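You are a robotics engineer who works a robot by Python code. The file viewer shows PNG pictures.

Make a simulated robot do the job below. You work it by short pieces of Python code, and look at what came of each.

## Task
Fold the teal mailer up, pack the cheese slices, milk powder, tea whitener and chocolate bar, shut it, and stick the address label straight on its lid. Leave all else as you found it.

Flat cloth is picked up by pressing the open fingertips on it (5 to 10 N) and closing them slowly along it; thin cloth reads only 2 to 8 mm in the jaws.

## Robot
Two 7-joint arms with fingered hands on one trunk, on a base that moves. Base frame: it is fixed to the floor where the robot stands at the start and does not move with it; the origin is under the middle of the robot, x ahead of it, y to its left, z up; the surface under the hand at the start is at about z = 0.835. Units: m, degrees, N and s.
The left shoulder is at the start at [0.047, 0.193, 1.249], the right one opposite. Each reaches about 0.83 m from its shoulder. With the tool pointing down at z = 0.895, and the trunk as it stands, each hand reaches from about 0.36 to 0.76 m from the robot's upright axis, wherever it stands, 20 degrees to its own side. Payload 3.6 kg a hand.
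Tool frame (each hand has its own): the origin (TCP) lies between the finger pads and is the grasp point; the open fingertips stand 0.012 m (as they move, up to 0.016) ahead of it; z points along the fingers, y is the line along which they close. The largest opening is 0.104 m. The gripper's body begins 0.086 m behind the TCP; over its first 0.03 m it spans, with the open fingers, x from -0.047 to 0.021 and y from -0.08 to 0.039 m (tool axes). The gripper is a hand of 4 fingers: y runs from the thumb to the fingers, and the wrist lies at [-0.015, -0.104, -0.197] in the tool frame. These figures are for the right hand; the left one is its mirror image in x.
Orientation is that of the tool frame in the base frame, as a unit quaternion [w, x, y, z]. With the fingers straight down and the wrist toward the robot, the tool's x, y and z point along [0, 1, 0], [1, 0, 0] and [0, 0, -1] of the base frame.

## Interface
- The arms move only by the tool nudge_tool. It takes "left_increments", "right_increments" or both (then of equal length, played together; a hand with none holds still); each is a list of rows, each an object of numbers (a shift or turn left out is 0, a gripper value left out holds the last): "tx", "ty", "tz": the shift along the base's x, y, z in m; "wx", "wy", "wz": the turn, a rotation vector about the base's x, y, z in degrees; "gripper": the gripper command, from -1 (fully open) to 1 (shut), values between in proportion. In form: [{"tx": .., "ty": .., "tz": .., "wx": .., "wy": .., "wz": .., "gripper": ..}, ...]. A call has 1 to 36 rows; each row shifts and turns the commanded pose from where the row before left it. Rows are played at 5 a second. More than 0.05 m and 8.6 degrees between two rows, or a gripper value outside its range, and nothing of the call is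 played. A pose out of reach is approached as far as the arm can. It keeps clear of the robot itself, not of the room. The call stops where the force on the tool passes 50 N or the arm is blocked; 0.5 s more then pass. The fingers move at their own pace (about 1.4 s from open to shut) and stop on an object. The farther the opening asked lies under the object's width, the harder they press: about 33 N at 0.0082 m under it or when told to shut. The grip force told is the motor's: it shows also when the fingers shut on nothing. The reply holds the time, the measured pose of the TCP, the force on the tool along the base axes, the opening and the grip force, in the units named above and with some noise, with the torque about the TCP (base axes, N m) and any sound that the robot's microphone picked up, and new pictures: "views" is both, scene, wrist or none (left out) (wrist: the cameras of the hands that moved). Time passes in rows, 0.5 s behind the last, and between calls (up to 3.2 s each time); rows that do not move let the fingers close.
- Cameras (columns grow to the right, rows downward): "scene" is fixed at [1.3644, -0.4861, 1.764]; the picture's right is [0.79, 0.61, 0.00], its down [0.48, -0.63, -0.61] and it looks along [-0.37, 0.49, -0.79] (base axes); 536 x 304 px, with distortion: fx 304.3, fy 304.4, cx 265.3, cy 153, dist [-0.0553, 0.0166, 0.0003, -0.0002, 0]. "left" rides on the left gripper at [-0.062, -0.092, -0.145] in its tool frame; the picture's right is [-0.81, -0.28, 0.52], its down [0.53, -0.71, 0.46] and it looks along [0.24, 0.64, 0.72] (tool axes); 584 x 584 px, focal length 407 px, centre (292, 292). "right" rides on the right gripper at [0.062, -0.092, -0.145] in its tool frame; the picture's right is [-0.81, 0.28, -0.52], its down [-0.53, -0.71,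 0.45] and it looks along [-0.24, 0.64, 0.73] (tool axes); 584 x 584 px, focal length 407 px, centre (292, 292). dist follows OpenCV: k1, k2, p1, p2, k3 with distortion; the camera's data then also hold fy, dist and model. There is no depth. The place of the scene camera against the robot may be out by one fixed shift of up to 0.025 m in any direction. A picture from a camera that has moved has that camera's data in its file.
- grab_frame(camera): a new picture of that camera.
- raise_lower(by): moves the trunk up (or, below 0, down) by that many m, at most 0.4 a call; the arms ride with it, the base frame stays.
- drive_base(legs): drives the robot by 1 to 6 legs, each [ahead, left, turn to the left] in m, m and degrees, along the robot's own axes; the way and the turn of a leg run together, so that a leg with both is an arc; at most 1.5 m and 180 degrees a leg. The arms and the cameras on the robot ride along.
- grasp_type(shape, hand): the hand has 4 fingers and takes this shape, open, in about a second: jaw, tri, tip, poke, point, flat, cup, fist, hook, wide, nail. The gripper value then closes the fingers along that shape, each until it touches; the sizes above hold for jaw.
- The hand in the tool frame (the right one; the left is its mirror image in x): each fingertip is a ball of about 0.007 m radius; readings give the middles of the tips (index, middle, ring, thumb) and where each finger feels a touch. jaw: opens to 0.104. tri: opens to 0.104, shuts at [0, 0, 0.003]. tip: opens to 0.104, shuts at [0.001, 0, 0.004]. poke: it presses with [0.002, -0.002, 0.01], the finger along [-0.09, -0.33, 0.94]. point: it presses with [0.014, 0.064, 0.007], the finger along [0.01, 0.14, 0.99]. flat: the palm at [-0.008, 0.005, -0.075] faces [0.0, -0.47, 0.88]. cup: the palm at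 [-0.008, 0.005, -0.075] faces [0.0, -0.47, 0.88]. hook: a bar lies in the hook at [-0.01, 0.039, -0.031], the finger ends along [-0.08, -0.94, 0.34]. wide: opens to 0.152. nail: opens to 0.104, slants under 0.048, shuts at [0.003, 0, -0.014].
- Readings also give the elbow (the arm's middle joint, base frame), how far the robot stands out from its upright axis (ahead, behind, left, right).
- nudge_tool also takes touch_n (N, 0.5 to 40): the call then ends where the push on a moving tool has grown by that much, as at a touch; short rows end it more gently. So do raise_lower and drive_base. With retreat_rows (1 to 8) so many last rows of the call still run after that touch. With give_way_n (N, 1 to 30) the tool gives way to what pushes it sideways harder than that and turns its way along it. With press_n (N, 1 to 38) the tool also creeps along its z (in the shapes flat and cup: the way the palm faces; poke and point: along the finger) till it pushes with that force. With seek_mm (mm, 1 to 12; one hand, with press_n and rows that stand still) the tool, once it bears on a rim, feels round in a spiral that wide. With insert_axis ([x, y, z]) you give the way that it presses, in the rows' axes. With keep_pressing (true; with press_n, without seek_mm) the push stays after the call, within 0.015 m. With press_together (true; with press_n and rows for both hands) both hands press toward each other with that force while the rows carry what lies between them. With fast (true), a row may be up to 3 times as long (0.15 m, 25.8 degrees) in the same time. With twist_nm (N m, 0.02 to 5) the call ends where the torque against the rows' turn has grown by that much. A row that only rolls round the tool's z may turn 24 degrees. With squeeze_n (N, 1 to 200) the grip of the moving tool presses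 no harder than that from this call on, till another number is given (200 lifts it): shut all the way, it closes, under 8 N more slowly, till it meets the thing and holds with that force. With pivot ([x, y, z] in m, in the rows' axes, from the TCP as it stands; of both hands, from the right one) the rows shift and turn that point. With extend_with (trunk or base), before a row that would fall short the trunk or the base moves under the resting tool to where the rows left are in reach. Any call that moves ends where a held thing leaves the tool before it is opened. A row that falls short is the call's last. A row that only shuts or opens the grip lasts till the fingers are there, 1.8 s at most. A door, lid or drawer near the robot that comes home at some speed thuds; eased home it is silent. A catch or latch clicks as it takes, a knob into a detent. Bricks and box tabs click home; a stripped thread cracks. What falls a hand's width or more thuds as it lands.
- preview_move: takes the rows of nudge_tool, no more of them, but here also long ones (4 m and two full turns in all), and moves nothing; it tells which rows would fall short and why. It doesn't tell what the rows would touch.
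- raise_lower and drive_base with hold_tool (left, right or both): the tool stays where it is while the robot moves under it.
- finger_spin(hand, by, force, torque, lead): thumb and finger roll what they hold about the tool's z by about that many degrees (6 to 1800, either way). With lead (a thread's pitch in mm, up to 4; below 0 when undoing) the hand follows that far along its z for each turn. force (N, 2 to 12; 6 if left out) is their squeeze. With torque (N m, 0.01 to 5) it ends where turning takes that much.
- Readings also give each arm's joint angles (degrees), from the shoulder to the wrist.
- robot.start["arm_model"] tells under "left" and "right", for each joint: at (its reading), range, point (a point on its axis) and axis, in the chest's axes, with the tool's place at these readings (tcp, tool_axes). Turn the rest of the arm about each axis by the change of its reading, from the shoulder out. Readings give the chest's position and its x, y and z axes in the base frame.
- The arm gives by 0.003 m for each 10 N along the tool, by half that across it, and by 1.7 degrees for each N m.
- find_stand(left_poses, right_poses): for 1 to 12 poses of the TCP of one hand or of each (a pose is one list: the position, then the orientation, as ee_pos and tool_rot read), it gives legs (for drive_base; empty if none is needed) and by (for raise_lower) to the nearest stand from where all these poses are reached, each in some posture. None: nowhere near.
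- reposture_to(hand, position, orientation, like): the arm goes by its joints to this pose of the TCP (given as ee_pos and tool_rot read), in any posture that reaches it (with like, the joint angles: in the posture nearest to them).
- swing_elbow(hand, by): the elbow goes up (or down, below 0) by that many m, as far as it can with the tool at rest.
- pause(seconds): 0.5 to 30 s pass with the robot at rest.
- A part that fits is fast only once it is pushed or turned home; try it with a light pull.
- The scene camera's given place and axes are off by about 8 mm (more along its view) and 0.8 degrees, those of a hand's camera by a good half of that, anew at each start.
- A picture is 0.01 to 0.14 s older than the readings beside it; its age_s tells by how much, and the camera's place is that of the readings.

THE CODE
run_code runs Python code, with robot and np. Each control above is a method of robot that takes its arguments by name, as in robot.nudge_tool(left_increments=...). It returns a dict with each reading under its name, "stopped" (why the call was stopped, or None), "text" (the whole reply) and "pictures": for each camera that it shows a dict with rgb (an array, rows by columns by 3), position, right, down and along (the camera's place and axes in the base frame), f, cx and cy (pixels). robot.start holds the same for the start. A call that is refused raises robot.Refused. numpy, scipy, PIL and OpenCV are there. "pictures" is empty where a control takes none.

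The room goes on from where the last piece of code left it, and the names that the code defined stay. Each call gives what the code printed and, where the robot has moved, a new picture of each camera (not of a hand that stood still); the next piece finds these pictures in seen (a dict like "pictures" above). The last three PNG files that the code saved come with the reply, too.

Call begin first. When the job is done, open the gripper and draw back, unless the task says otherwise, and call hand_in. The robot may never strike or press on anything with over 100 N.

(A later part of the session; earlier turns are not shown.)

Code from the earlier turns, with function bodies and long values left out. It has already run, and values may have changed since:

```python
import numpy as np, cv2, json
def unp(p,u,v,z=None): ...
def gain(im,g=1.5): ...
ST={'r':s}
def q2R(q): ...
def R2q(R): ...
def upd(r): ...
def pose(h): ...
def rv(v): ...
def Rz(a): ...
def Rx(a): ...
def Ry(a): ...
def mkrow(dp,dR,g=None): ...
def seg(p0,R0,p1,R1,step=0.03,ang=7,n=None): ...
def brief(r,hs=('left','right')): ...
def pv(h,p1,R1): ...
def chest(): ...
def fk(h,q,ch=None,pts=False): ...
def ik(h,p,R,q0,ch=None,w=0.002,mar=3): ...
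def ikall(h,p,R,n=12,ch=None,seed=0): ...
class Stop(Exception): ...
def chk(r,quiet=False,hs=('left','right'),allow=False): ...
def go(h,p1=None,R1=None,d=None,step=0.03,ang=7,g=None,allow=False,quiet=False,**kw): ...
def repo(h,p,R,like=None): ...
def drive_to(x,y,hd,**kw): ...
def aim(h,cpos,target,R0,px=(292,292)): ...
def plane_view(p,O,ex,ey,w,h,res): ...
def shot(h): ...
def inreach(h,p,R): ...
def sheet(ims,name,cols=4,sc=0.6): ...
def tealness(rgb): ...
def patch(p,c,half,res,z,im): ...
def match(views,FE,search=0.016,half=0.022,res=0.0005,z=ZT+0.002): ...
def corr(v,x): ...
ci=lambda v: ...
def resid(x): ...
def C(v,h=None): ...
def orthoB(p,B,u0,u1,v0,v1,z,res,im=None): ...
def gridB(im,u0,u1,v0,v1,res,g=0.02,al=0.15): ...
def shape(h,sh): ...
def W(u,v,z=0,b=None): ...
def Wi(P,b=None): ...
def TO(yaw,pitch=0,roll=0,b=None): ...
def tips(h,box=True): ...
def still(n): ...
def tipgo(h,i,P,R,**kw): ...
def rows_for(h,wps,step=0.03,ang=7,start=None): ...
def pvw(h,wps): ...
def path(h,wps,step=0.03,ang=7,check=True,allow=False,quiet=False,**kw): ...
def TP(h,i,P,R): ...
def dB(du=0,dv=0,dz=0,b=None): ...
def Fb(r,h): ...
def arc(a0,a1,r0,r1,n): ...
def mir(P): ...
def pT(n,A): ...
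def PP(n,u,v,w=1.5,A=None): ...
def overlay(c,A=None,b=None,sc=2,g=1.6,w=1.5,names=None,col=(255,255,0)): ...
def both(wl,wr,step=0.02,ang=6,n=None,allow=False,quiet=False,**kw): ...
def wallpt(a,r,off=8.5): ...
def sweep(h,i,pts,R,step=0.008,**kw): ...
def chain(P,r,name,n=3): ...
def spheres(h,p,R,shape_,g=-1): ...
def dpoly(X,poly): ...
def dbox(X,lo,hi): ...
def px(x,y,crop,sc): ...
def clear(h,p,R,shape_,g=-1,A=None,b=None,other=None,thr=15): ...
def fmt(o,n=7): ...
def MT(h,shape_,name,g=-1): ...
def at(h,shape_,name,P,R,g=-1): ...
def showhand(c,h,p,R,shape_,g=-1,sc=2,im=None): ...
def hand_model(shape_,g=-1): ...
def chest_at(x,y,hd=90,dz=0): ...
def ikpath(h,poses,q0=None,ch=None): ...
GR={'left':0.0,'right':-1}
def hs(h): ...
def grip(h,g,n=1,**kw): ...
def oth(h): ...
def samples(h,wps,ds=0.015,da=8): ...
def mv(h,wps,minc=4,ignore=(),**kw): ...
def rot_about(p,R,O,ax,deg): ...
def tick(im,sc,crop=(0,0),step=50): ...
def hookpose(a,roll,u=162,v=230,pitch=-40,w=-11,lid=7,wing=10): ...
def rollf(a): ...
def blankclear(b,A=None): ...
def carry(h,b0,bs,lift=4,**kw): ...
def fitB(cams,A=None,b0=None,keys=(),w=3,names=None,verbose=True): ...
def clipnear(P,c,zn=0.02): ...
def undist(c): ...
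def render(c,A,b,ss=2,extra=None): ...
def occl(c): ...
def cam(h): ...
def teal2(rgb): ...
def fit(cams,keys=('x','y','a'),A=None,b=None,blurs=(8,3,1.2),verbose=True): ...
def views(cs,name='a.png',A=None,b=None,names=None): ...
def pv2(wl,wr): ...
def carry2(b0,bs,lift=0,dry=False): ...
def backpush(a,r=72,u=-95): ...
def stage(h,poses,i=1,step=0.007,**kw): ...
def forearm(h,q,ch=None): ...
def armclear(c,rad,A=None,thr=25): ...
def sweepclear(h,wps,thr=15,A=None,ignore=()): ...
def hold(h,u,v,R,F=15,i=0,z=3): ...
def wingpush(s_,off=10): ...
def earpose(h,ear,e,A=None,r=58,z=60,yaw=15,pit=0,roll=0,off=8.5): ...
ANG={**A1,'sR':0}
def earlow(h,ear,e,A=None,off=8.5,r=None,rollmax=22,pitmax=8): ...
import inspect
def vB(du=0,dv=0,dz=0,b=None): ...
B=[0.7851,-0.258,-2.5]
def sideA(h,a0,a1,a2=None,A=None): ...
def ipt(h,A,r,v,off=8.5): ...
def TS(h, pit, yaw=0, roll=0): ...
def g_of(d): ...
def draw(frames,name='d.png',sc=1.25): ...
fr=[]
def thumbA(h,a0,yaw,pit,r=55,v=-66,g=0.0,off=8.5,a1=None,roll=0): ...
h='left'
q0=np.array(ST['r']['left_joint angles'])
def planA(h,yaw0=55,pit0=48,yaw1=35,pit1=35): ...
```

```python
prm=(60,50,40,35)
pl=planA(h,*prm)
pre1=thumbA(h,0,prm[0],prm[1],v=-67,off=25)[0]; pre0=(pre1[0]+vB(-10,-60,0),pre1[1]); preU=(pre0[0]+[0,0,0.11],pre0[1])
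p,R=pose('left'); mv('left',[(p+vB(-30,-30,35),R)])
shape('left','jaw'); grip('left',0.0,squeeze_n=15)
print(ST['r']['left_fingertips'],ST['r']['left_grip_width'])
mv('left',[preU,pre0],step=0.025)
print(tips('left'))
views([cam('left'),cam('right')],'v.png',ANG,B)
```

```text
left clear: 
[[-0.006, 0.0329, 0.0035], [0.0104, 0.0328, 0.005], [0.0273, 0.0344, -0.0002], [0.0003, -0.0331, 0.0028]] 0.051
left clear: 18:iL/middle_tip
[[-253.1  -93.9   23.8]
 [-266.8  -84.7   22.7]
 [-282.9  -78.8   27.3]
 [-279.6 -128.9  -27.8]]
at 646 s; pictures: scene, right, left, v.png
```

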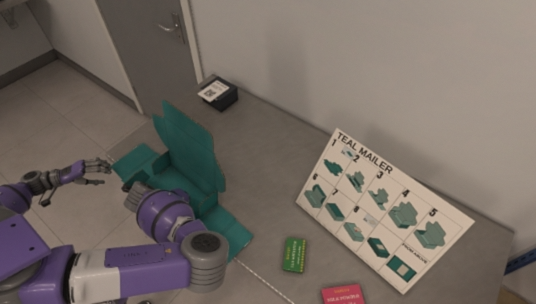

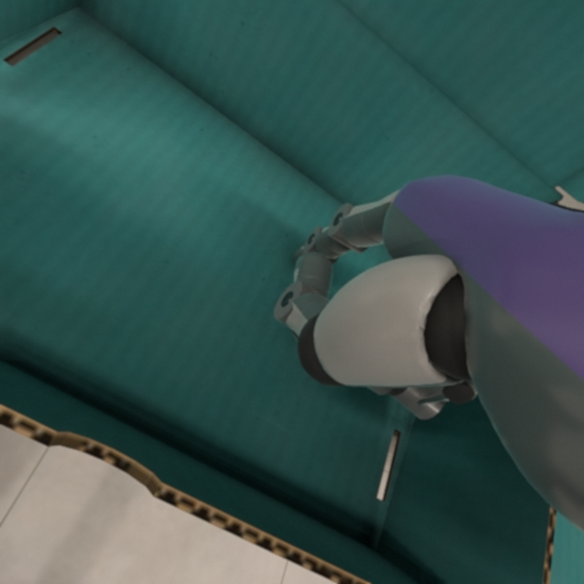

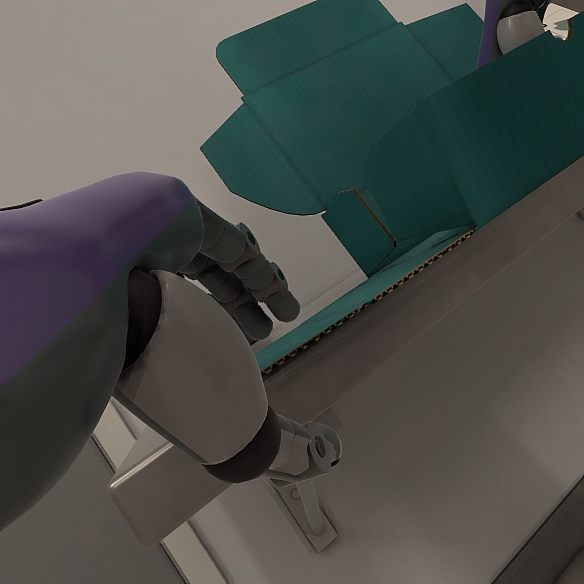

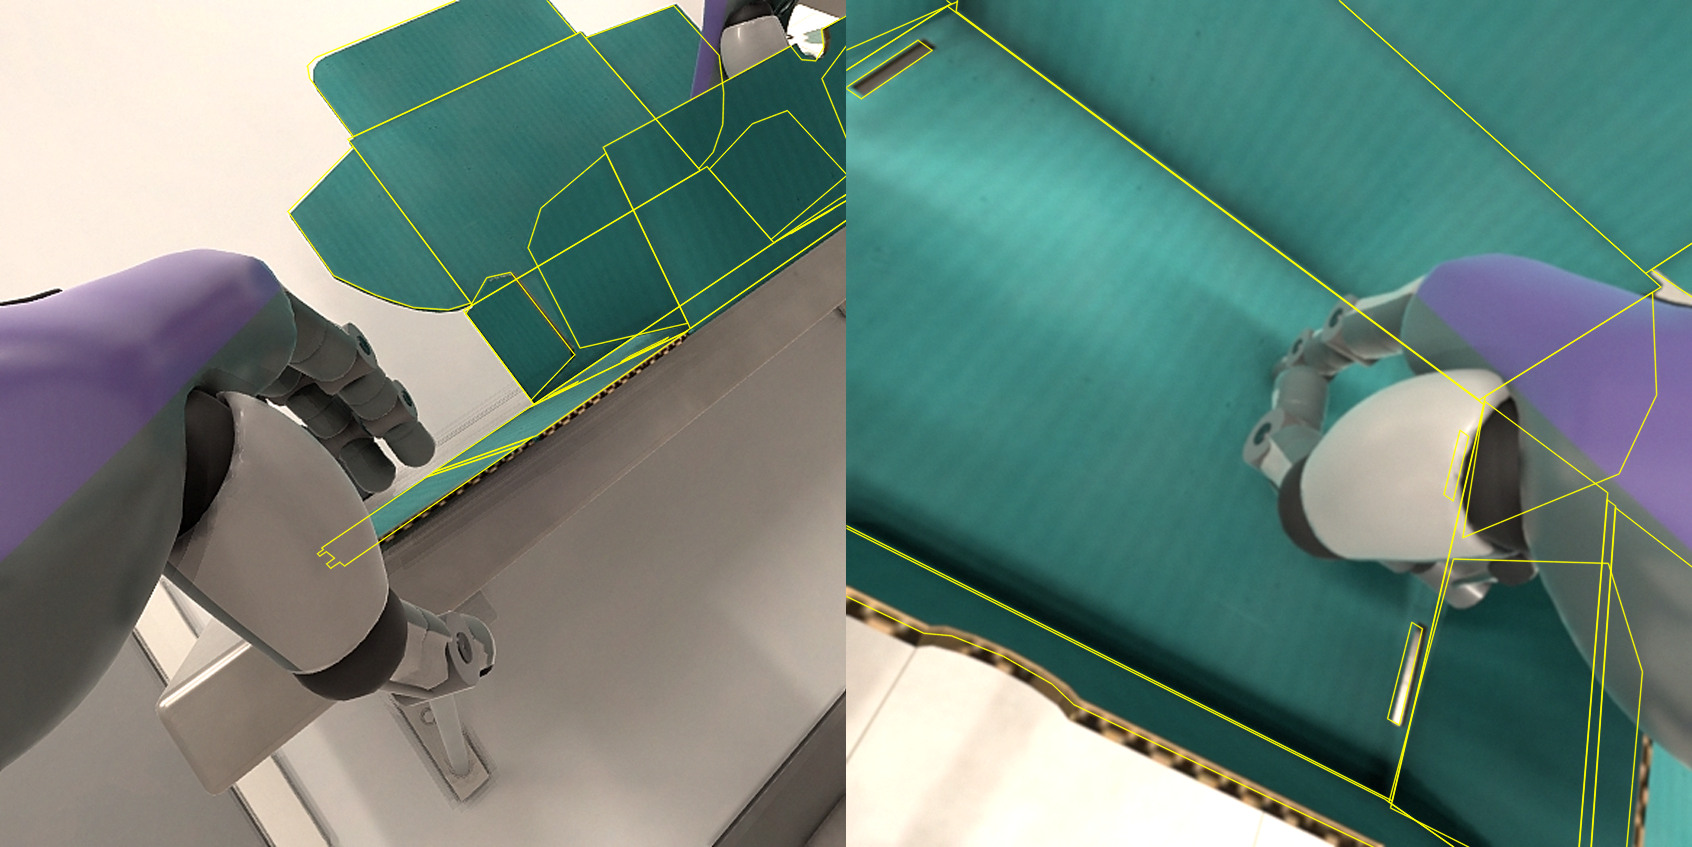

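```python
r=path('left',[pre1],step=0.008,touch_n=4,quiet=True)
print(tips('left')[3],Fb(r,'left'))
r=stage('left',[p_[0] for p_ in pl[:3]],i=3,step=0.005)
r=stage('left',[p_[0] for p_ in pl[3:6]],i=3,step=0.007)
cs=[cam('left'),cam('right')]
A,b=fit(cs[:1],['sL','tL','iL'],pl[5][1],B,blurs=(5,2.5,1.2))
views(cs,'v.png',A,b)
```

```text
[-275.1  -67.5  -24. ] [0.4 1.2 0.3]
[-271.3  -63.    18.8] [ 0.1  0.  -0.8] [3] other [ 1.  -1.8 17.1]
[-248.4  -58.7   82.2] [-1.  -1.  -0.7] [3] other [ 0.4 -0.6 15.7]
fit [ 0.7851 -0.258  -2.5   ] {'front': 79.5, 'back': 81.5, 'wR': 20.2, 'lid': 0.3, 'efL': 89.5, 'efR': 95.8, 'ebR': 93.4, 'sR': 0.0, 'ebL': 90.4, 'sL': 28.8, 'tL': 23.8, 'iL': -7.3}
at 655 s; pictures: scene, left, v.png
```

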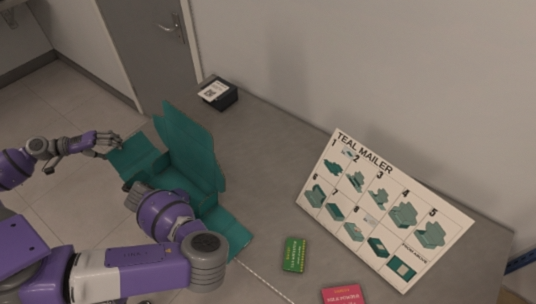

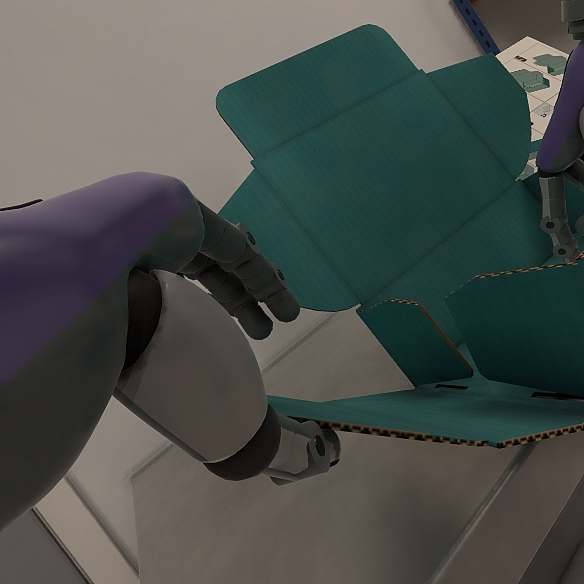

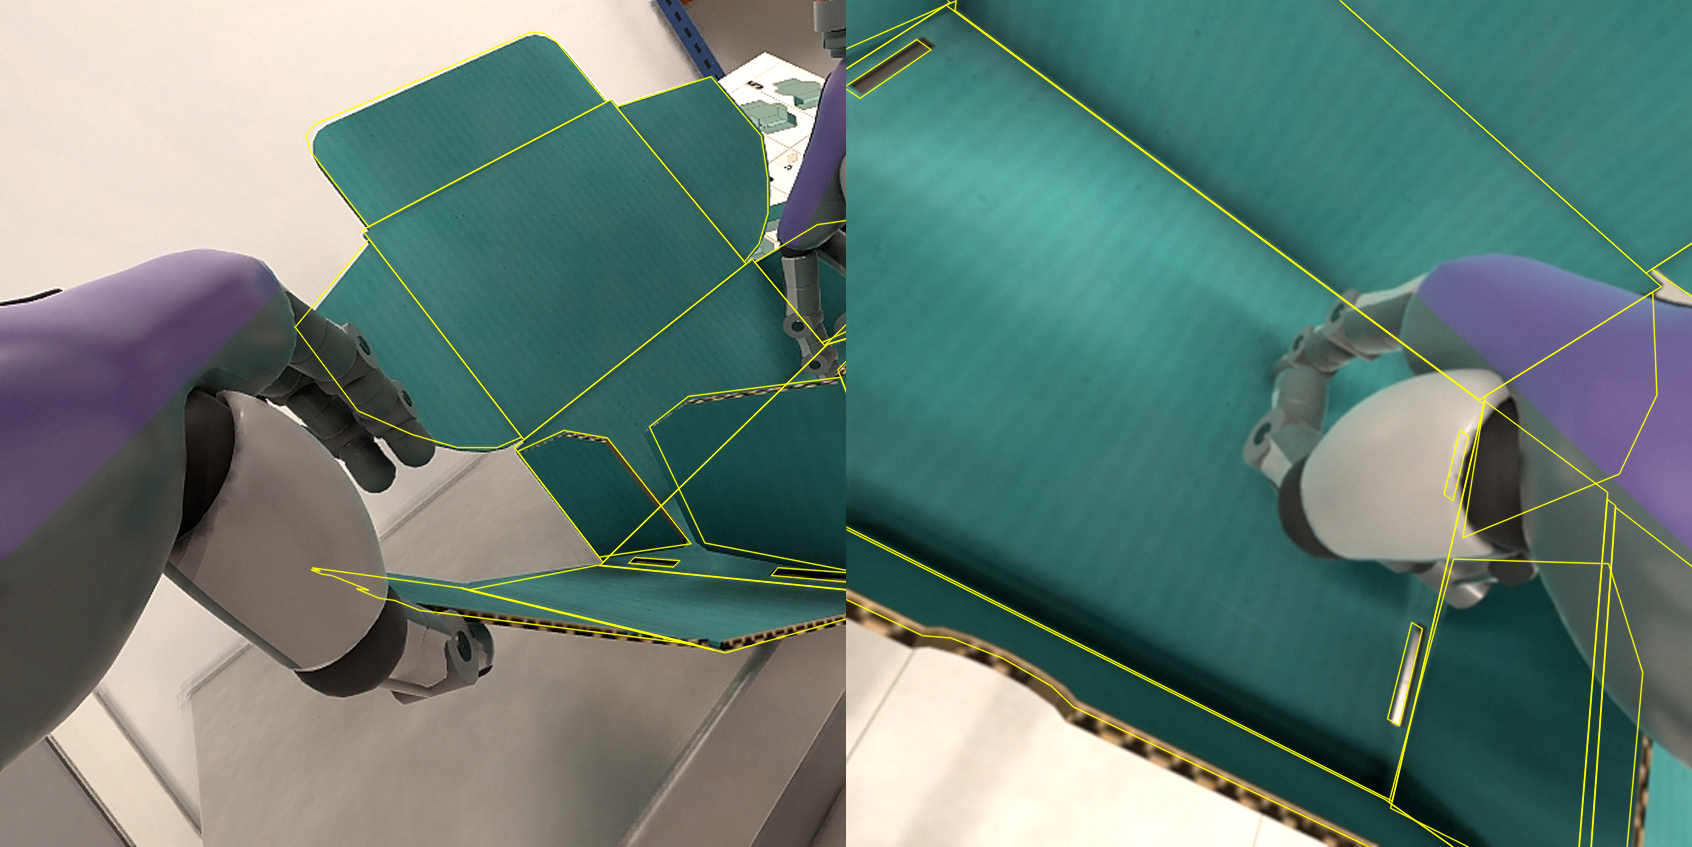

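```python
for a_,b_ in [(6,9),(9,11),(11,13)]:
    r=stage('left',[p_[0] for p_ in pl[a_:b_]],i=3,step=0.007)
    if np.linalg.norm(Fb(r,'left'))>6: break
cs=[cam('left'),cam('right')]
A,b=fit(cs[:1],['sL','iL'],pl[b_-1][1],B,blurs=(5,2.5,1.2))
views(cs,'v.png',A,b)
```

```text
[-195.2  -57.7  124.6] [-1.1 -0.6  0. ] [3] other [ 0.7 -0.5 16.4]
[-152.5  -60.3  141.1] [-0.7  0.2  0.7] [3] other [ 1.5  0.1 15.8]
[-111.4  -57.9  142.4] [-1.7 -0.4 -0. ] [3] other [ 1.7  0.7 16.1]
fit [ 0.7851 -0.258  -2.5   ] {'front': 79.5, 'back': 81.5, 'wR': 20.2, 'lid': 0.3, 'efL': 89.5, 'efR': 95.8, 'ebR': 93.4, 'sR': 0.0, 'ebL': 90.4, 'sL': 90.2, 'tL': 14.0, 'iL': 8.2}
at 664 s; pictures: scene, left, v.png
```

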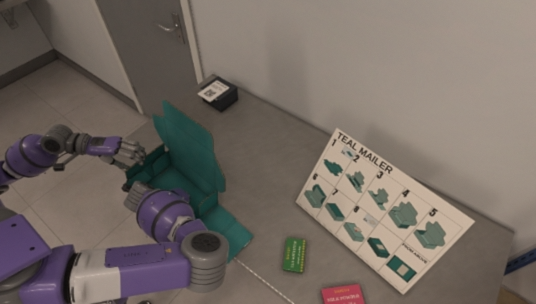

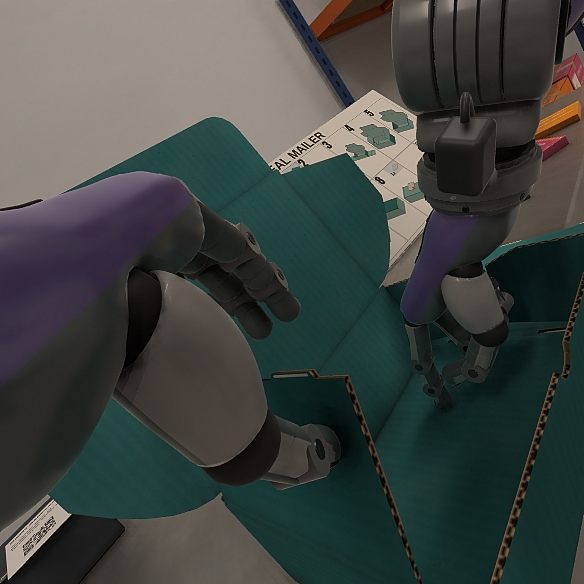

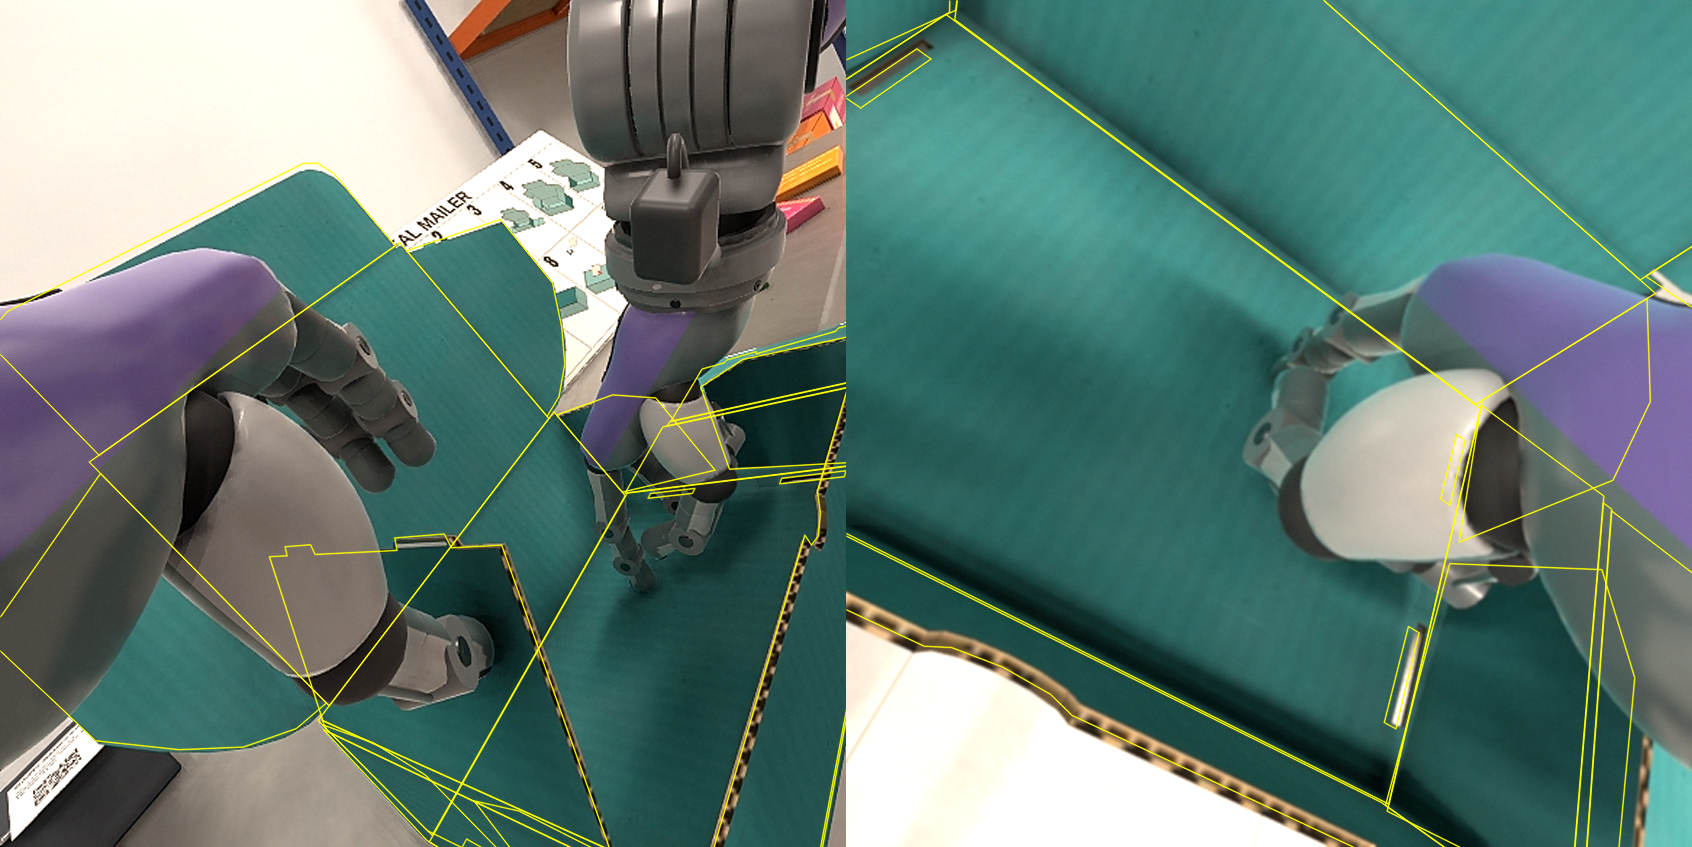

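```python
r=stage('left',[thumbA(h,90,40,35,v=-58,a1=a1)[0] for a1 in [17,20]],i=3)
robot.pause(seconds=3)
back_=[thumbA(h,90,40,35,v=-58,a1=a1)[0] for a1 in [14]]+[thumbA(h,a0,40,35,v=-58,a1=a1)[0] for a0,a1 in [(80,10),(70,6),(60,2),(50,0),(42,0)]]
r=stage('left',back_,i=3,step=0.012)
go('left',d=vB(-15,-40,10),quiet=True)
cs=[cam('left'),cam('right')]
A,b=fit(cs[:1],['sL','iL'],sideA(h,58,0),B,blurs=(8,5,2.5,1.2))
views(cs,'v.png',A,b)
```

```text
[-97.4 -57.4 139.8] [-2.5  0.4  0.5] [3] other [ 1.4 -0.6 16.4]
[-239.5  -59.5   87.8] [0.4 0.  0.1] [] other [ 0.5  0.6 14.9]
fit [ 0.7851 -0.258  -2.5   ] {'front': 79.5, 'back': 81.5, 'wR': 20.2, 'lid': 0.3, 'efL': 89.5, 'efR': 95.8, 'ebR': 93.4, 'sR': 0.0, 'ebL': 90.4, 'sL': 46.2, 'tL': 0.0, 'iL': 27.6}
at 674 s; pictures: scene, right, left, v.png
```

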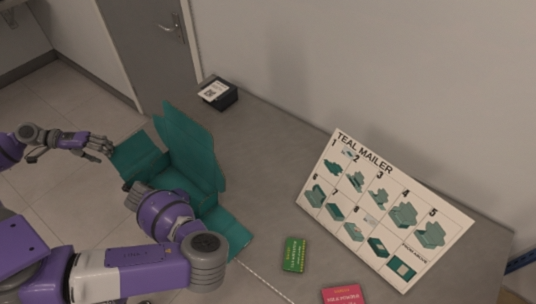

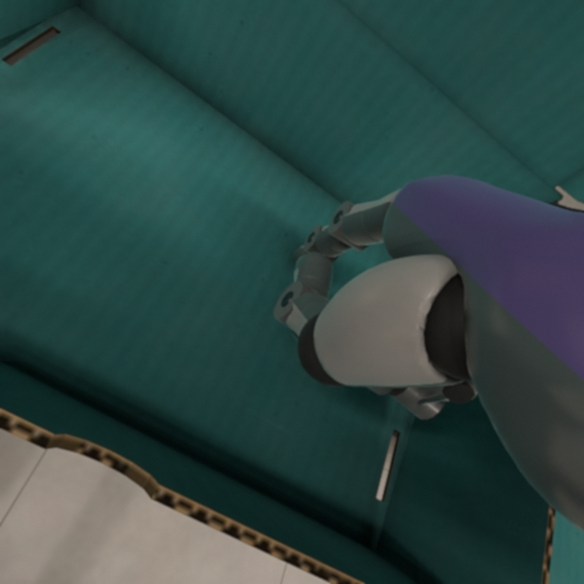

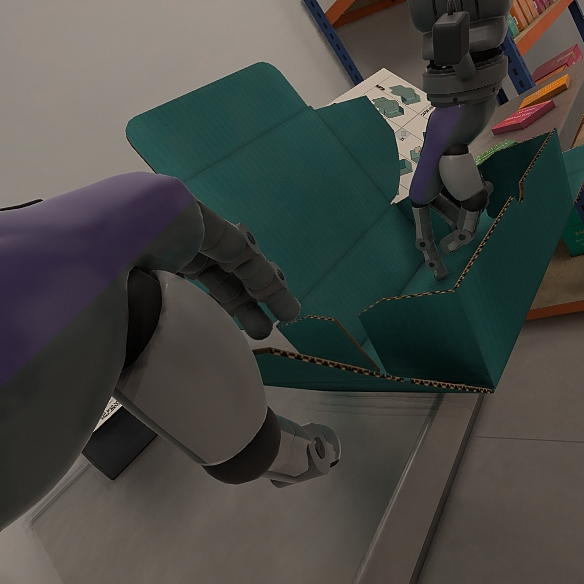

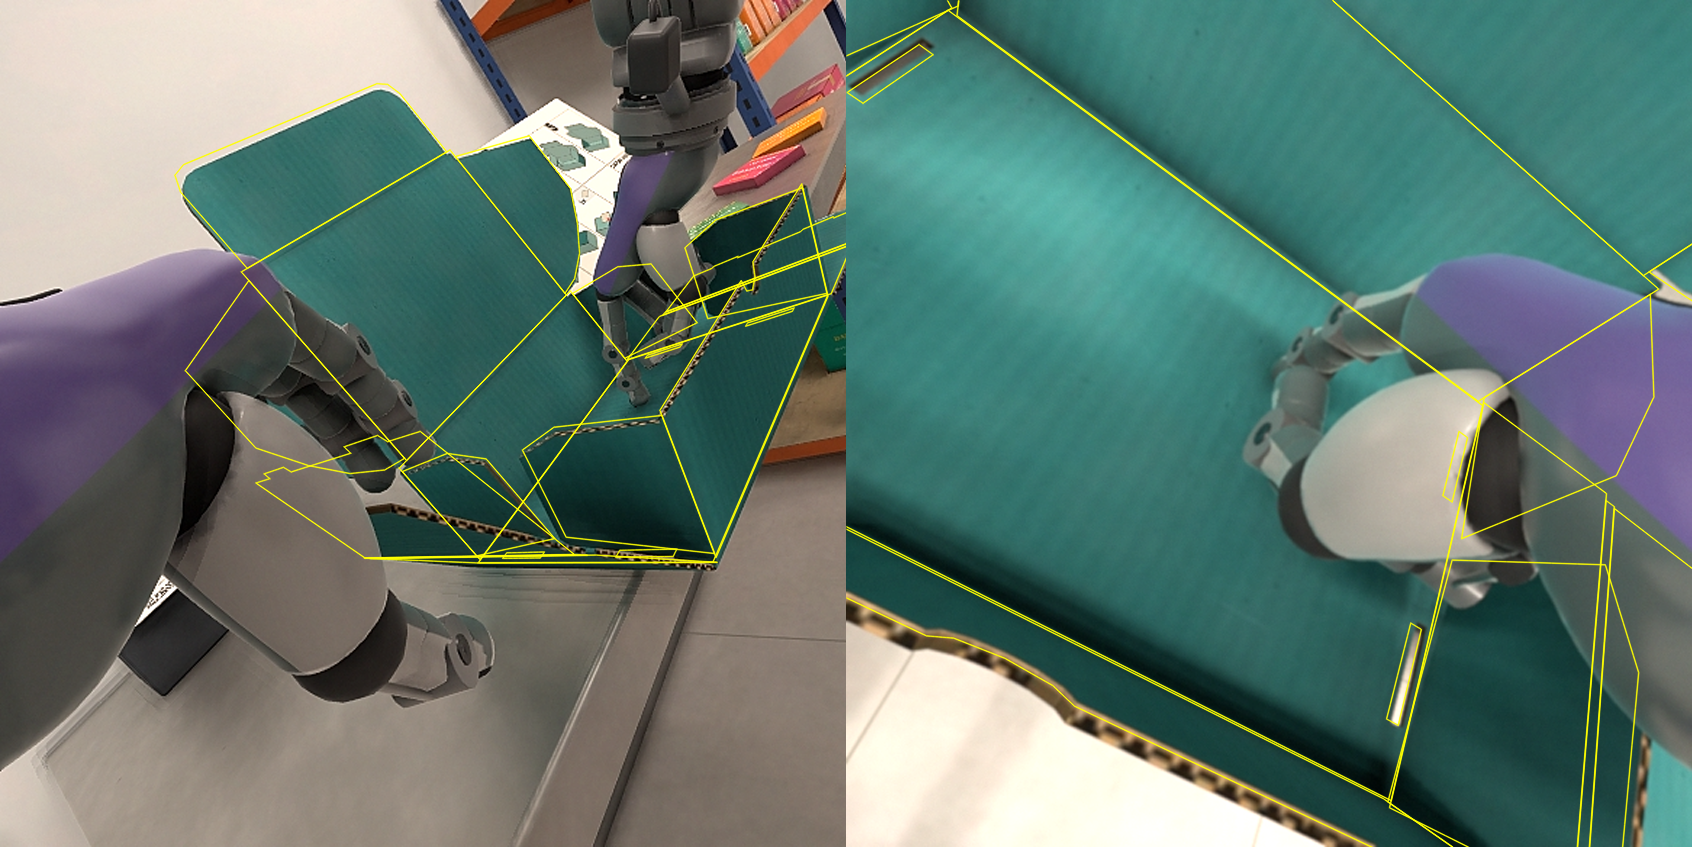

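```python
def onv(c,u,v,vv):
    o=np.array(c['position']); d=unp(c,u,v,z=o[2]-0.1)-o
    ob=Wi(o); db=Wi(o+d)-ob; return ob+db*(vv-ob[1])/db[1]
for (u,v,vv) in [(716,568,-83),(590,556,-83),(390,505,-76)]:
    print(np.round(onv(cs[0],u/1.45,v/1.45,vv),1))
def fingB(h,a0,a1,pit,g,r=58,v=0,yaw=0,off=8.5):
    A=sideA(h,a0,a1); P=ipt(h,A,r,v+5,off)
    return at(h,'jaw','middle',W(*P),TS(h,pit,yaw),g),g,A
def pinchB(h,a1,zt,r=58,v=0,yaw=0,off=8.5,a0=90,st=138):
    "middle tip on inner panel, thumb tip on the outer wall at height zt"
    sg=-1 if h=='left' else 1
    A=sideA(h,a0,a1); P=ipt(h,A,r,v+5,off); ds=st-sg*P[0]; dz=P[2]-zt
    g=g_of(np.hypot(ds,dz)); pit=np.degrees(np.arctan2(dz,ds))
    return at(h,'jaw','middle',W(*P),TS(h,pit,yaw),g),g,A,pit
fr=[]
for a0,a1,pit,g,r_ in [(54,3,50,0.0,66),(72,8,48,0.0,64),(90,14,45,-0.1,62),(90,30,40,-0.2,60)]:
    po,g,A=fingB(h,a0,a1,pit,g,r_); fr.append((h,po,g,A,f'{a0} {a1}'))
    print(a0,a1,fmt(clear(h,*po,'jaw',g,A,other=hs('right'),thr=20),6))
for a1,zt,r_ in [(45,58,58),(55,48,56),(65,42,54),(78,36,52),(90,32,52)]:
    po,g,A,pit=pinchB(h,a1,zt,r_); fr.append((h,po,g,A,f'{a1} pit {pit:.0f} g {g:.2f}'))
    print(a1,round(pit),round(g,2),fmt(clear(h,*po,'jaw',g,A,other=hs('right'),thr=20),6))
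draw(fr)
```

```text
[-131.7  -83.     0.3]
[-188.4  -83.    62.4]
[-236.5  -76.   130.1]
54 3 -2:iL/index -2:iL/middle 0:iL/ring 0:iL/middle_tip 0:iL/index_tip 1:iL/ring_tip
72 8 0:iL/index_tip 0:iL/middle_tip 1:iL/index 1:iL/middle 3:iL/ring_tip 4:iL/ring
90 14 0:iL/middle_tip 0:iL/index_tip 4:iL/index 4:iL/middle 4:iL/ring_tip 7:iL/ring
90 30 0:sL/thumb_tip 0:iL/middle_tip 0:iL/index_tip 2:tL/thumb_tip 4:iL/ring_tip 4:sL/thumb
45 28 -0.29 0:iL/index_tip 0:iL/middle_tip 1:sL/thumb_tip 4:iL/ring_tip 4:sL/thumb 5:iL/index
55 22 -0.17 0:iL/middle_tip 0:iL/index_tip 1:sL/thumb_tip 3:iL/ring_tip 4:sL/thumb 4:efL/thumb_tip
65 14 0.05 0:iL/middle_tip 0:iL/index_tip 1:sL/thumb_tip 2:iL/ring_tip 3:sL/thumb 4:efL/thumb_tip
78 6 0.42 0:iL/index_tip 0:iL/middle_tip 1:sL/thumb_tip 1:iL/ring_tip 3:efL/thumb_tip 3:sL/thumb
90 -1 0.82 0:iL/middle_tip 0:iL/index_tip 0:iL/ring_tip 0:sL/thumb_tip 3:ebL/ring_tip 3:ebL/middle_tip
at 674 s; pictures: d.png
```

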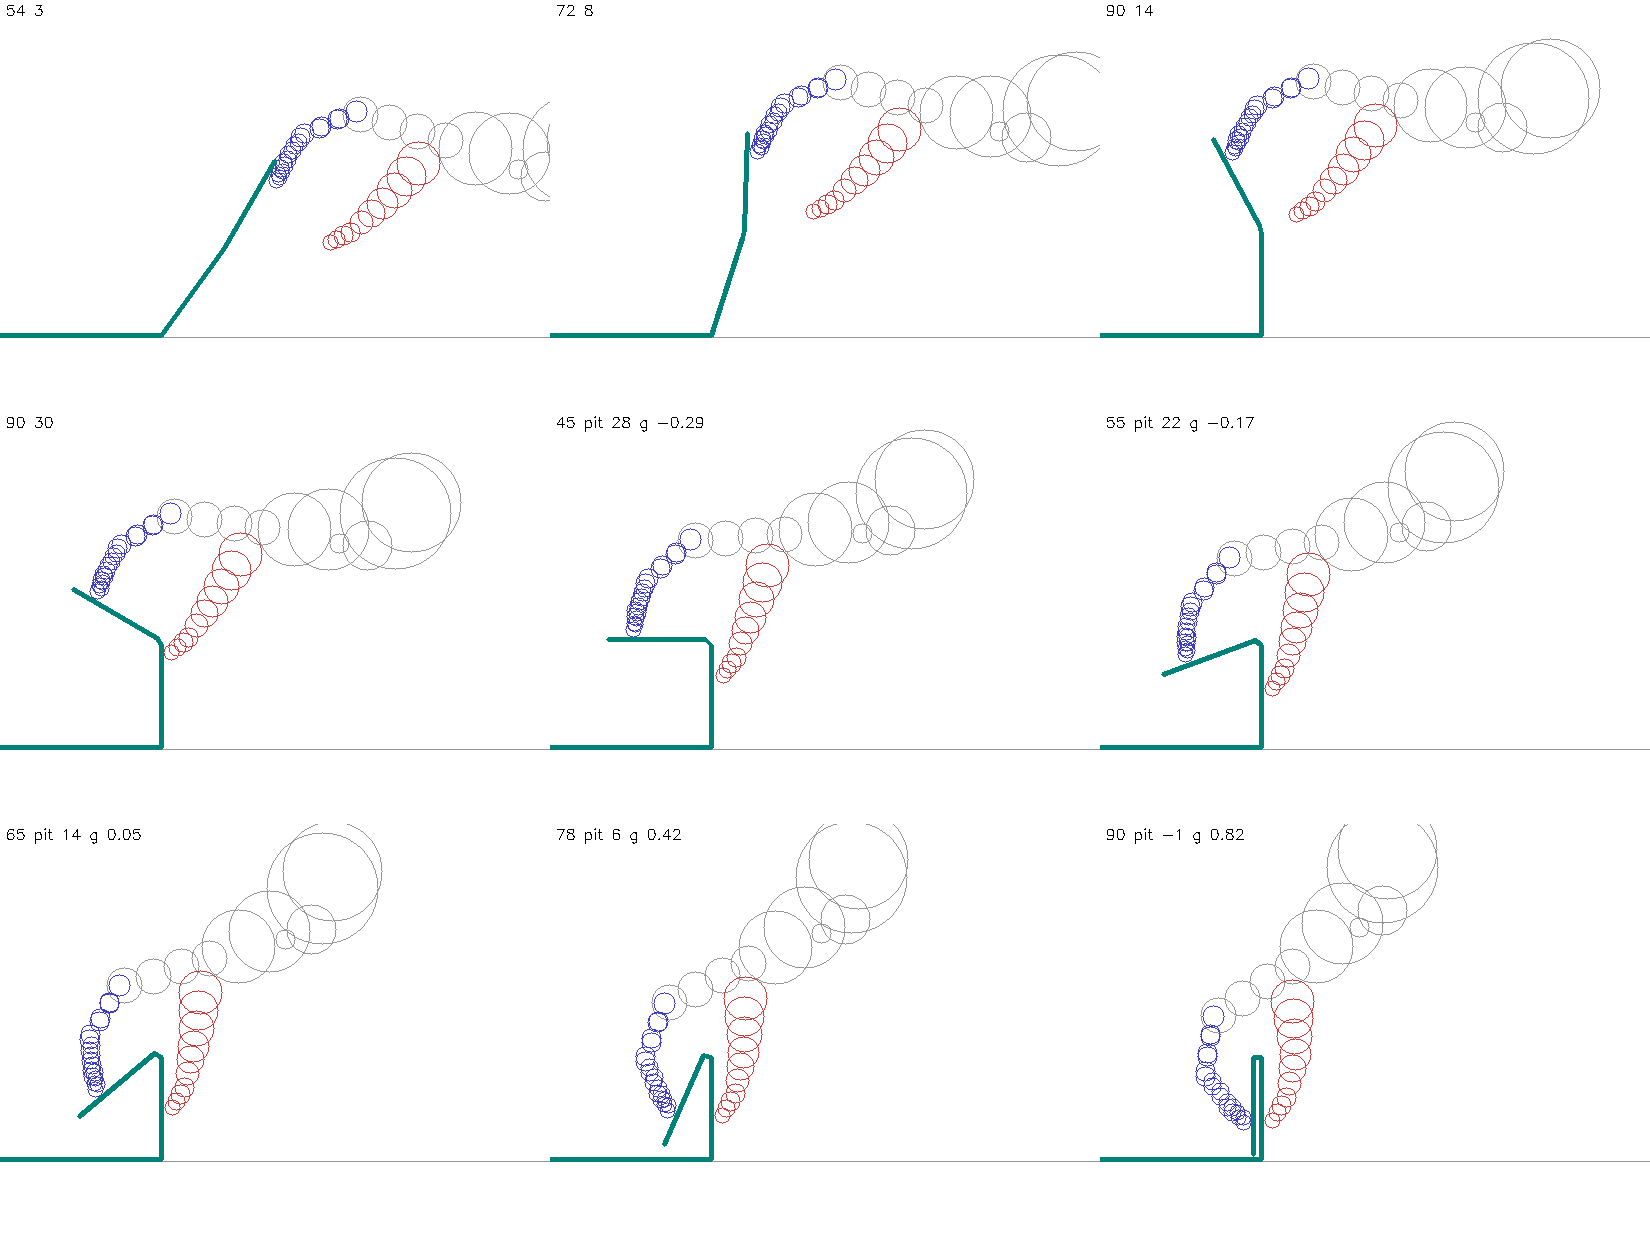

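```python
ANG.update(sL=47.5,tL=3.5,iL=3.5)
def lead(h,A,r,v,R,g,off=8.5):
    "pose so that the nearest fingertip touches the inner panel, middle tip at (r,v)"
    S='L' if h=='left' else 'R'
    p,R=at(h,'jaw','middle',W(*ipt(h,A,r,v,off)),R,g)
    n=ipt(h,A,r,v,1)-ipt(h,A,r,v,0)
    d=[(Wi(p+R@MT(h,'jaw',f,g))-ipt(h,A,r,v,0))@n for f in ['index','middle','ring']]
    return p+vB(*(n*(off-min(d)))),R
def planB(h,y0=25,p0=52,st=141,v=3):
    sg=-1 if h=='left' else 1; out=[]
    for a0,a1,pit,yaw,r_ in [(48,3.5,p0,y0,62),(56,5,p0,y0,62),(64,7,p0-1,y0,62),(73,9,p0-3,y0*.9,62),(82,11,p0-5,y0*.8,61),(90,14,45,y0*.6,60),(90,22,42,y0*.4,60),(90,30,37,y0*.2,59),(90,38,32,0,58)]:
        A=sideA(h,a0,a1); g=-0.35; out.append((*lead(h,A,r_,v,TS(h,pit,yaw),g),g,A))
    for a1,zt,r_ in [(45,58,58),(50,53,57),(55,48,56),(60,45,55),(65,42,54),(70,39,53),(75,36,53),(80,33,53),(85,31,54)]:
        po,g,A,pit=pinchB(h,a1,zt,r_,v=v-5,st=st); out.append((*po,g,A))
    return out
def pathg(h,wps,step=0.006,ang=4,**kw):
    p0,R0=pose(h); g0=gl=GR[h]; rows=[]
    for p1,R1,g1 in [w[:3] for w in wps]:
        n=max(len(seg(p0,R0,p1,R1,step,ang)),int(np.ceil(abs(g1-g0)/0.07))); rs=seg(p0,R0,p1,R1,n=n)
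        for k,rw in enumerate(rs):
            g=g0+(g1-g0)*(k+0.5)/n
            if abs(g-gl)>=0.062: rw['gripper']=float(g); gl=g
        rows+=rs; p0,R0,g0=p1,R1,g1
    for i in range(0,len(rows),36):
        r=robot.nudge_tool(**{h+'_increments':rows[i:i+36]},**kw); GR[h]=[GR[h]]+[x['gripper'] for x in rows[:i+36] if 'gripper' in x]; GR[h]=GR[h][-1]; chk(r,True)
    r=chk(robot.pause(seconds=0.6),True); T=tips(h)
    print('mid',T[1],'th',T[3],'F',Fb(r,h),'w',r[h+'_grip_width'],'gf',r[h+'_finger_force'],[k for k,t in enumerate(r.get(h+'_touch') or []) if t],'other',Fb(r,oth(h))); return r
for y0 in [0,15,25]:
    PB=planB(h,y0)
    pre=(PB[0][0]+vB(-18,0,-12),PB[0][1]); 
    print(y0,pvw(h,[(pre[0]+vB(-10,-70,0),pre[1]),pre]+[w[:2] for w in PB[::3]]+[PB[-1][:2]]))
for w in PB: print(w[3]['sL'],w[3]['iL'],round(w[2],2),fmt(clear(h,w[0],w[1],'jaw',w[2],w[3],other=hs('right'),thr=20),6))
```

```text
0 every row is in reach
15 every row is in reach
25 every row is in reach
48 3.5 -0.35 -2:iL/index 0:iL/index_tip 4:iL/middle 6:iL/middle_tip 12:iL/ring 13:iL/ring_tip
56 5 -0.35 0:iL/index_tip 0:iL/index 7:iL/middle_tip 7:iL/middle 15:iL/ring_tip 15:iL/ring
64 7 -0.35 0:iL/index_tip 1:iL/index 7:iL/middle_tip 8:iL/middle 16:iL/ring_tip 18:iL/ring
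73 9 -0.35 0:iL/index_tip 2:iL/index 7:iL/middle_tip 9:iL/middle 16:iL/ring_tip 18:iL/ring
82 11 -0.35 0:iL/index_tip 3:iL/index 6:iL/middle_tip 9:iL/middle 15:iL/ring_tip 18:iL/ring
90 14 -0.35 0:iL/index_tip 4:iL/index 4:iL/middle_tip 8:iL/middle 12:iL/ring_tip 15:iL/ring
90 22 -0.35 0:iL/index_tip 2:iL/middle_tip 4:iL/index 6:iL/middle 8:iL/ring_tip 13:iL/ring
90 30 -0.35 0:iL/index_tip 1:iL/middle_tip 5:iL/index 5:iL/middle 5:iL/ring_tip 9:sL/thumb_tip
90 38 -0.35 0:iL/index_tip 0:iL/middle_tip 4:iL/ring_tip 5:iL/index 5:iL/middle 6:sL/thumb_tip
90 45 -0.34 0:iL/index_tip 0:iL/middle_tip 4:iL/ring_tip 4:sL/thumb_tip 5:iL/index 5:iL/middle
90 50 -0.29 0:iL/middle_tip 0:iL/index_tip 3:iL/ring_tip 4:sL/thumb_tip 5:iL/index 5:iL/middle
90 55 -0.22 0:iL/index_tip 0:iL/middle_tip 3:iL/ring_tip 4:sL/thumb_tip 5:iL/middle 5:iL/index
90 60 -0.12 0:iL/middle_tip 0:iL/index_tip 3:iL/ring_tip 4:sL/thumb_tip 4:iL/middle 4:iL/index
90 65 -0.0 0:iL/index_tip 0:iL/middle_tip 2:iL/ring_tip 4:sL/thumb_tip 4:iL/middle 4:iL/index
90 70 0.13 0:iL/middle_tip 0:iL/index_tip 2:iL/ring_tip 4:sL/thumb_tip 4:iL/index 4:iL/middle
90 75 0.27 0:iL/index_tip 0:iL/middle_tip 1:iL/ring_tip 4:sL/thumb_tip 4:iL/index 4:iL/middle
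90 80 0.42 0:iL/index_tip 0:iL/middle_tip 1:iL/ring_tip 4:sL/thumb_tip 4:iL/middle 4:iL/index
90 85 0.58 0:iL/index_tip 0:iL/middle_tip 1:iL/ring_tip 4:sL/thumb_tip 4:iL/middle 4:iL/index
at 674 s; pictures: scene
```

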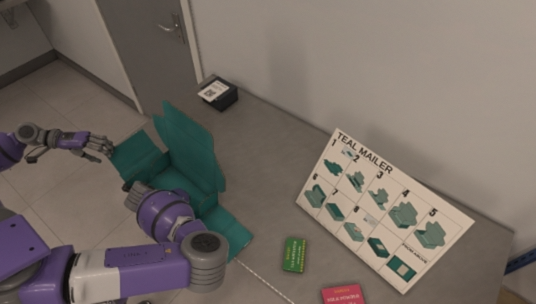

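```python
PB=planB(h,12)
pre=(PB[0][0]+vB(-20,0,-12),PB[0][1])
p,R=pose(h)
mv(h,[(p+vB(-15,-45,0),R)])
grip(h,-0.35,squeeze_n=20)
mv(h,[(pre[0]+vB(-15,-110,0),pre[1]),pre],step=0.02)
for a_,b_ in [(0,3),(3,6),(6,8),(8,10)]:
    r=pathg(h,PB[a_:b_],step=0.007)
    if np.linalg.norm(Fb(r,h))>8: break
cs=[cam('left'),cam('right')]
views(cs,'v.png',PB[b_-1][3],B)
```

```text
left clear: -2:iL/ring_tip
Traceback (most recent call last):
  File "code112", line 4, in <module>
    mv(h,[(p+vB(-15,-45,0),R)])
    ~~^^^^^^^^^^^^^^^^^^^^^^^^^
  File "code41", line 25, in mv
    if o_ and o_[0][0]<minc: raise Stop('too close')
                             ^^^^^^^^^^^^^^^^^^^^^^^
Stop: too close
at 674 s; pictures: none, as the robot has not moved
```

```python
print(tips(h)); print(fmt(clear(h,*pose(h),'jaw',0,ANG,thr=20)))
p,R=pose(h)
for d in [(0,-45,10),(-5,-45,15),(5,-50,10)]:
    print(d,fmt(sweepclear(h,[(p+vB(*d),R)],25)))
```

```text
[[-207.6  -68.4  137. ]
 [-217.7  -55.4  135.6]
 [-229.9  -43.6  140.7]
 [-252.9  -99.    98.3]]
-1:iL/ring_tip 3:iL/ring 8:iL/middle_tip 10:iL/middle 17:iL/index_tip 19:iL/index
(0, -45, 10) 1:iL/ring_tip
(-5, -45, 15) 2:iL/ring_tip
(5, -50, 10) 2:iL/ring_tip
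at 674 s; pictures: none, as the robot has not moved
```

```python
mv(h,[(p+vB(3,-15,10),R),(p+vB(-5,-60,12),R)],minc=-2)
grip(h,-0.35,squeeze_n=20)
mv(h,[(pre[0]+vB(-15,-120,0),pre[1]),pre],step=0.02)
for a_,b_ in [(0,3),(3,6),(6,8),(8,10)]:
    r=pathg(h,PB[a_:b_],step=0.007)
    if np.linalg.norm(Fb(r,h))>8: break
cs=[cam('left'),cam('right')]
views(cs,'v.png',PB[b_-1][3],B)
```

```text
left clear: 4:iL/ring_tip
left clear: 18:iL/ring_tip
mid [-192.2    5.5  140.8] th [-243.4  -16.    76.2] F [0.4 0.2 0.3] w 0.0702 gf 0.1 [] other [ 0.4  0.2 16.6]
mid [-109.6    1.8  145.7] th [-168.5  -15.9   86.7] F [-0.7 -0.1  0.5] w 0.0702 gf 0.0 [0] other [ 0.3 -0.2 16.5]
mid [-77.9   2.9 124.6] th [-145.8  -10.3   74.9] F [-1.9  0.5  1.2] w 0.0706 gf 0.0 [1] other [ 0.3  0.4 16.2]
mid [-65.    2.1  96.8] th [-141.2   -7.8   58.8] F [-0.6  0.4  2.4] w 0.0708 gf 0.0 [1] other [ 0.4 -0.5 16.6]
at 689 s; pictures: scene, left, v.png
```

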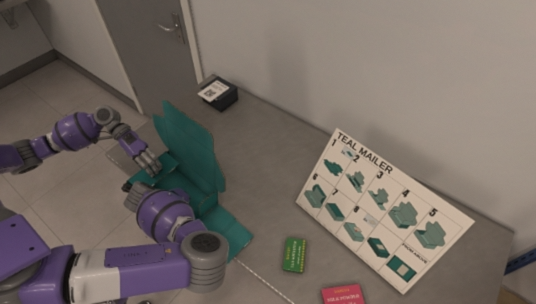

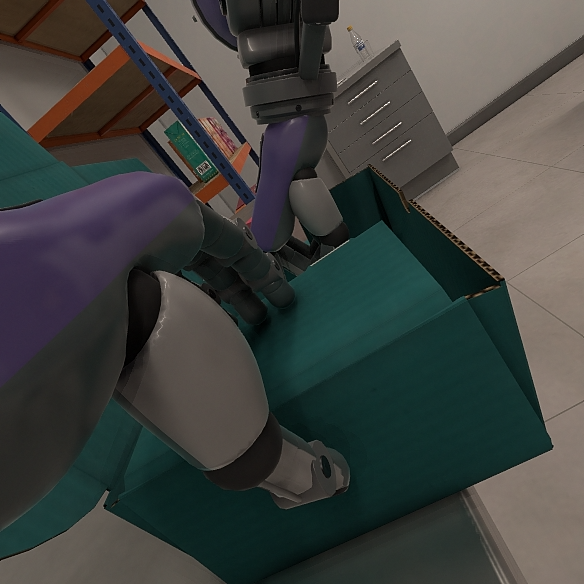

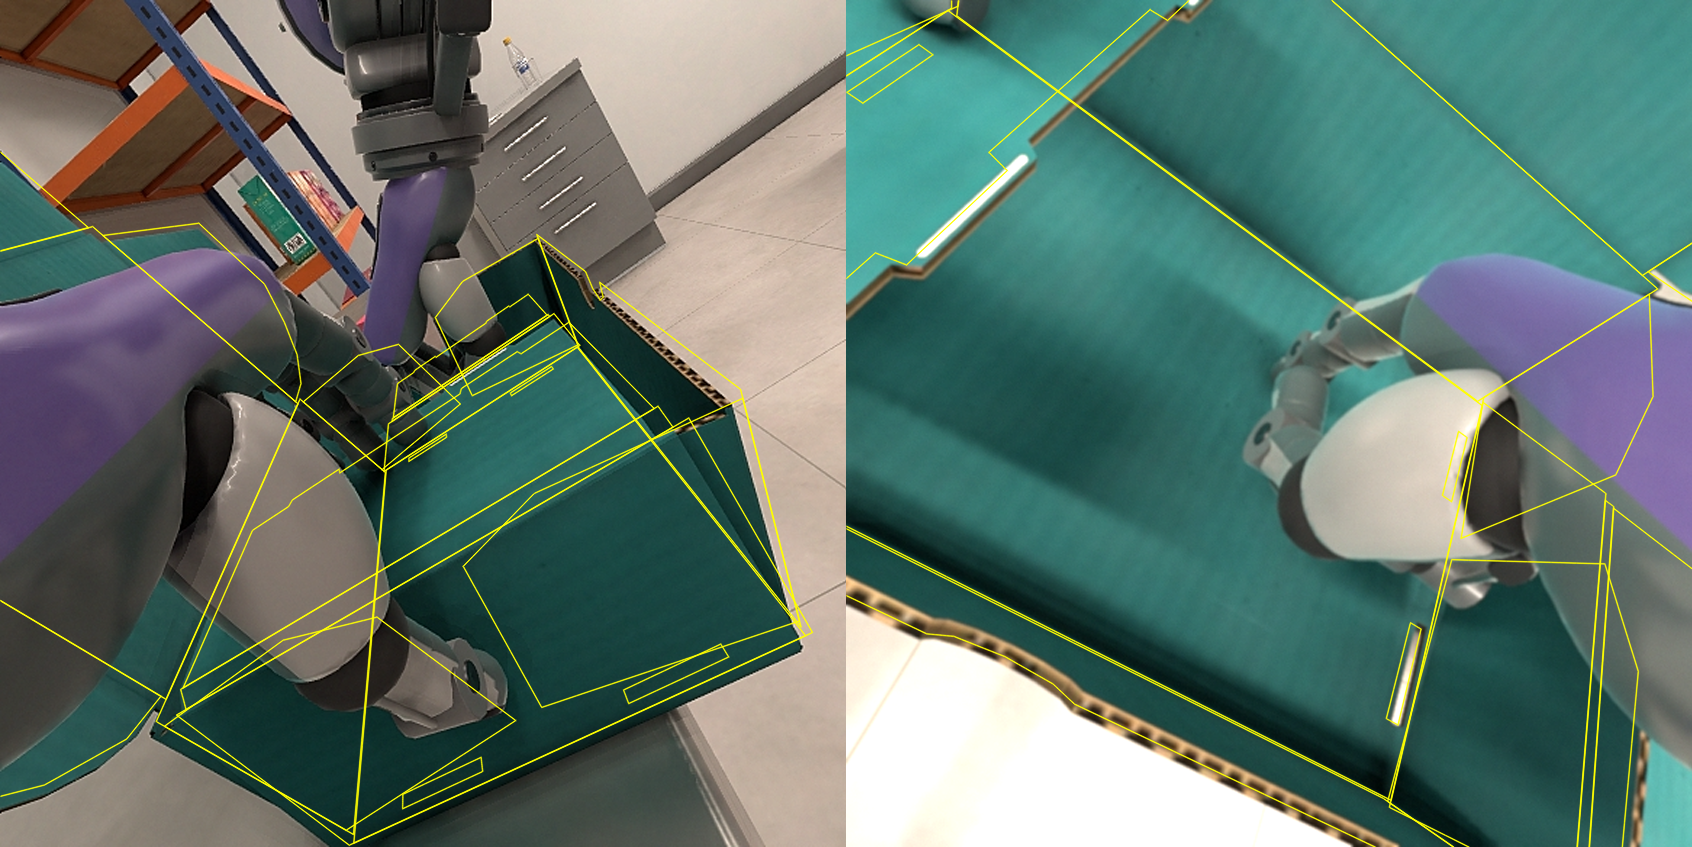

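```python
for a_,b_ in [(10,12),(12,14),(14,16)]:
    r=pathg(h,PB[a_:b_],step=0.004)
    if np.linalg.norm(Fb(r,h))>9: break
cs=[cam('left'),cam('right')]
views(cs,'v.png',{**PB[b_-1][3],'front':85},B)
```

```text
mid [-67.2   3.7  75.8] th [-143.7   -6.8   48.3] F [-0.2  0.8  3.6] w 0.0664 gf 0.0 [0, 1] other [-0.2  0.5 15.8]
mid [-71.    3.   60.3] th [-141.6   -9.1   43.8] F [1.7 1.2 5.3] w 0.0576 gf 0.1 [0, 1] other [ 0.2  0.4 16.2]
mid [-74.6   2.5  55.4] th [-139.9   -8.8   43.8] F [ 5.8 -1.2 20.3] w 0.0527 gf 4.8 [0, 1, 2] other [-0.5  0.5 15.7]
at 696 s; pictures: scene, left, v.png
```

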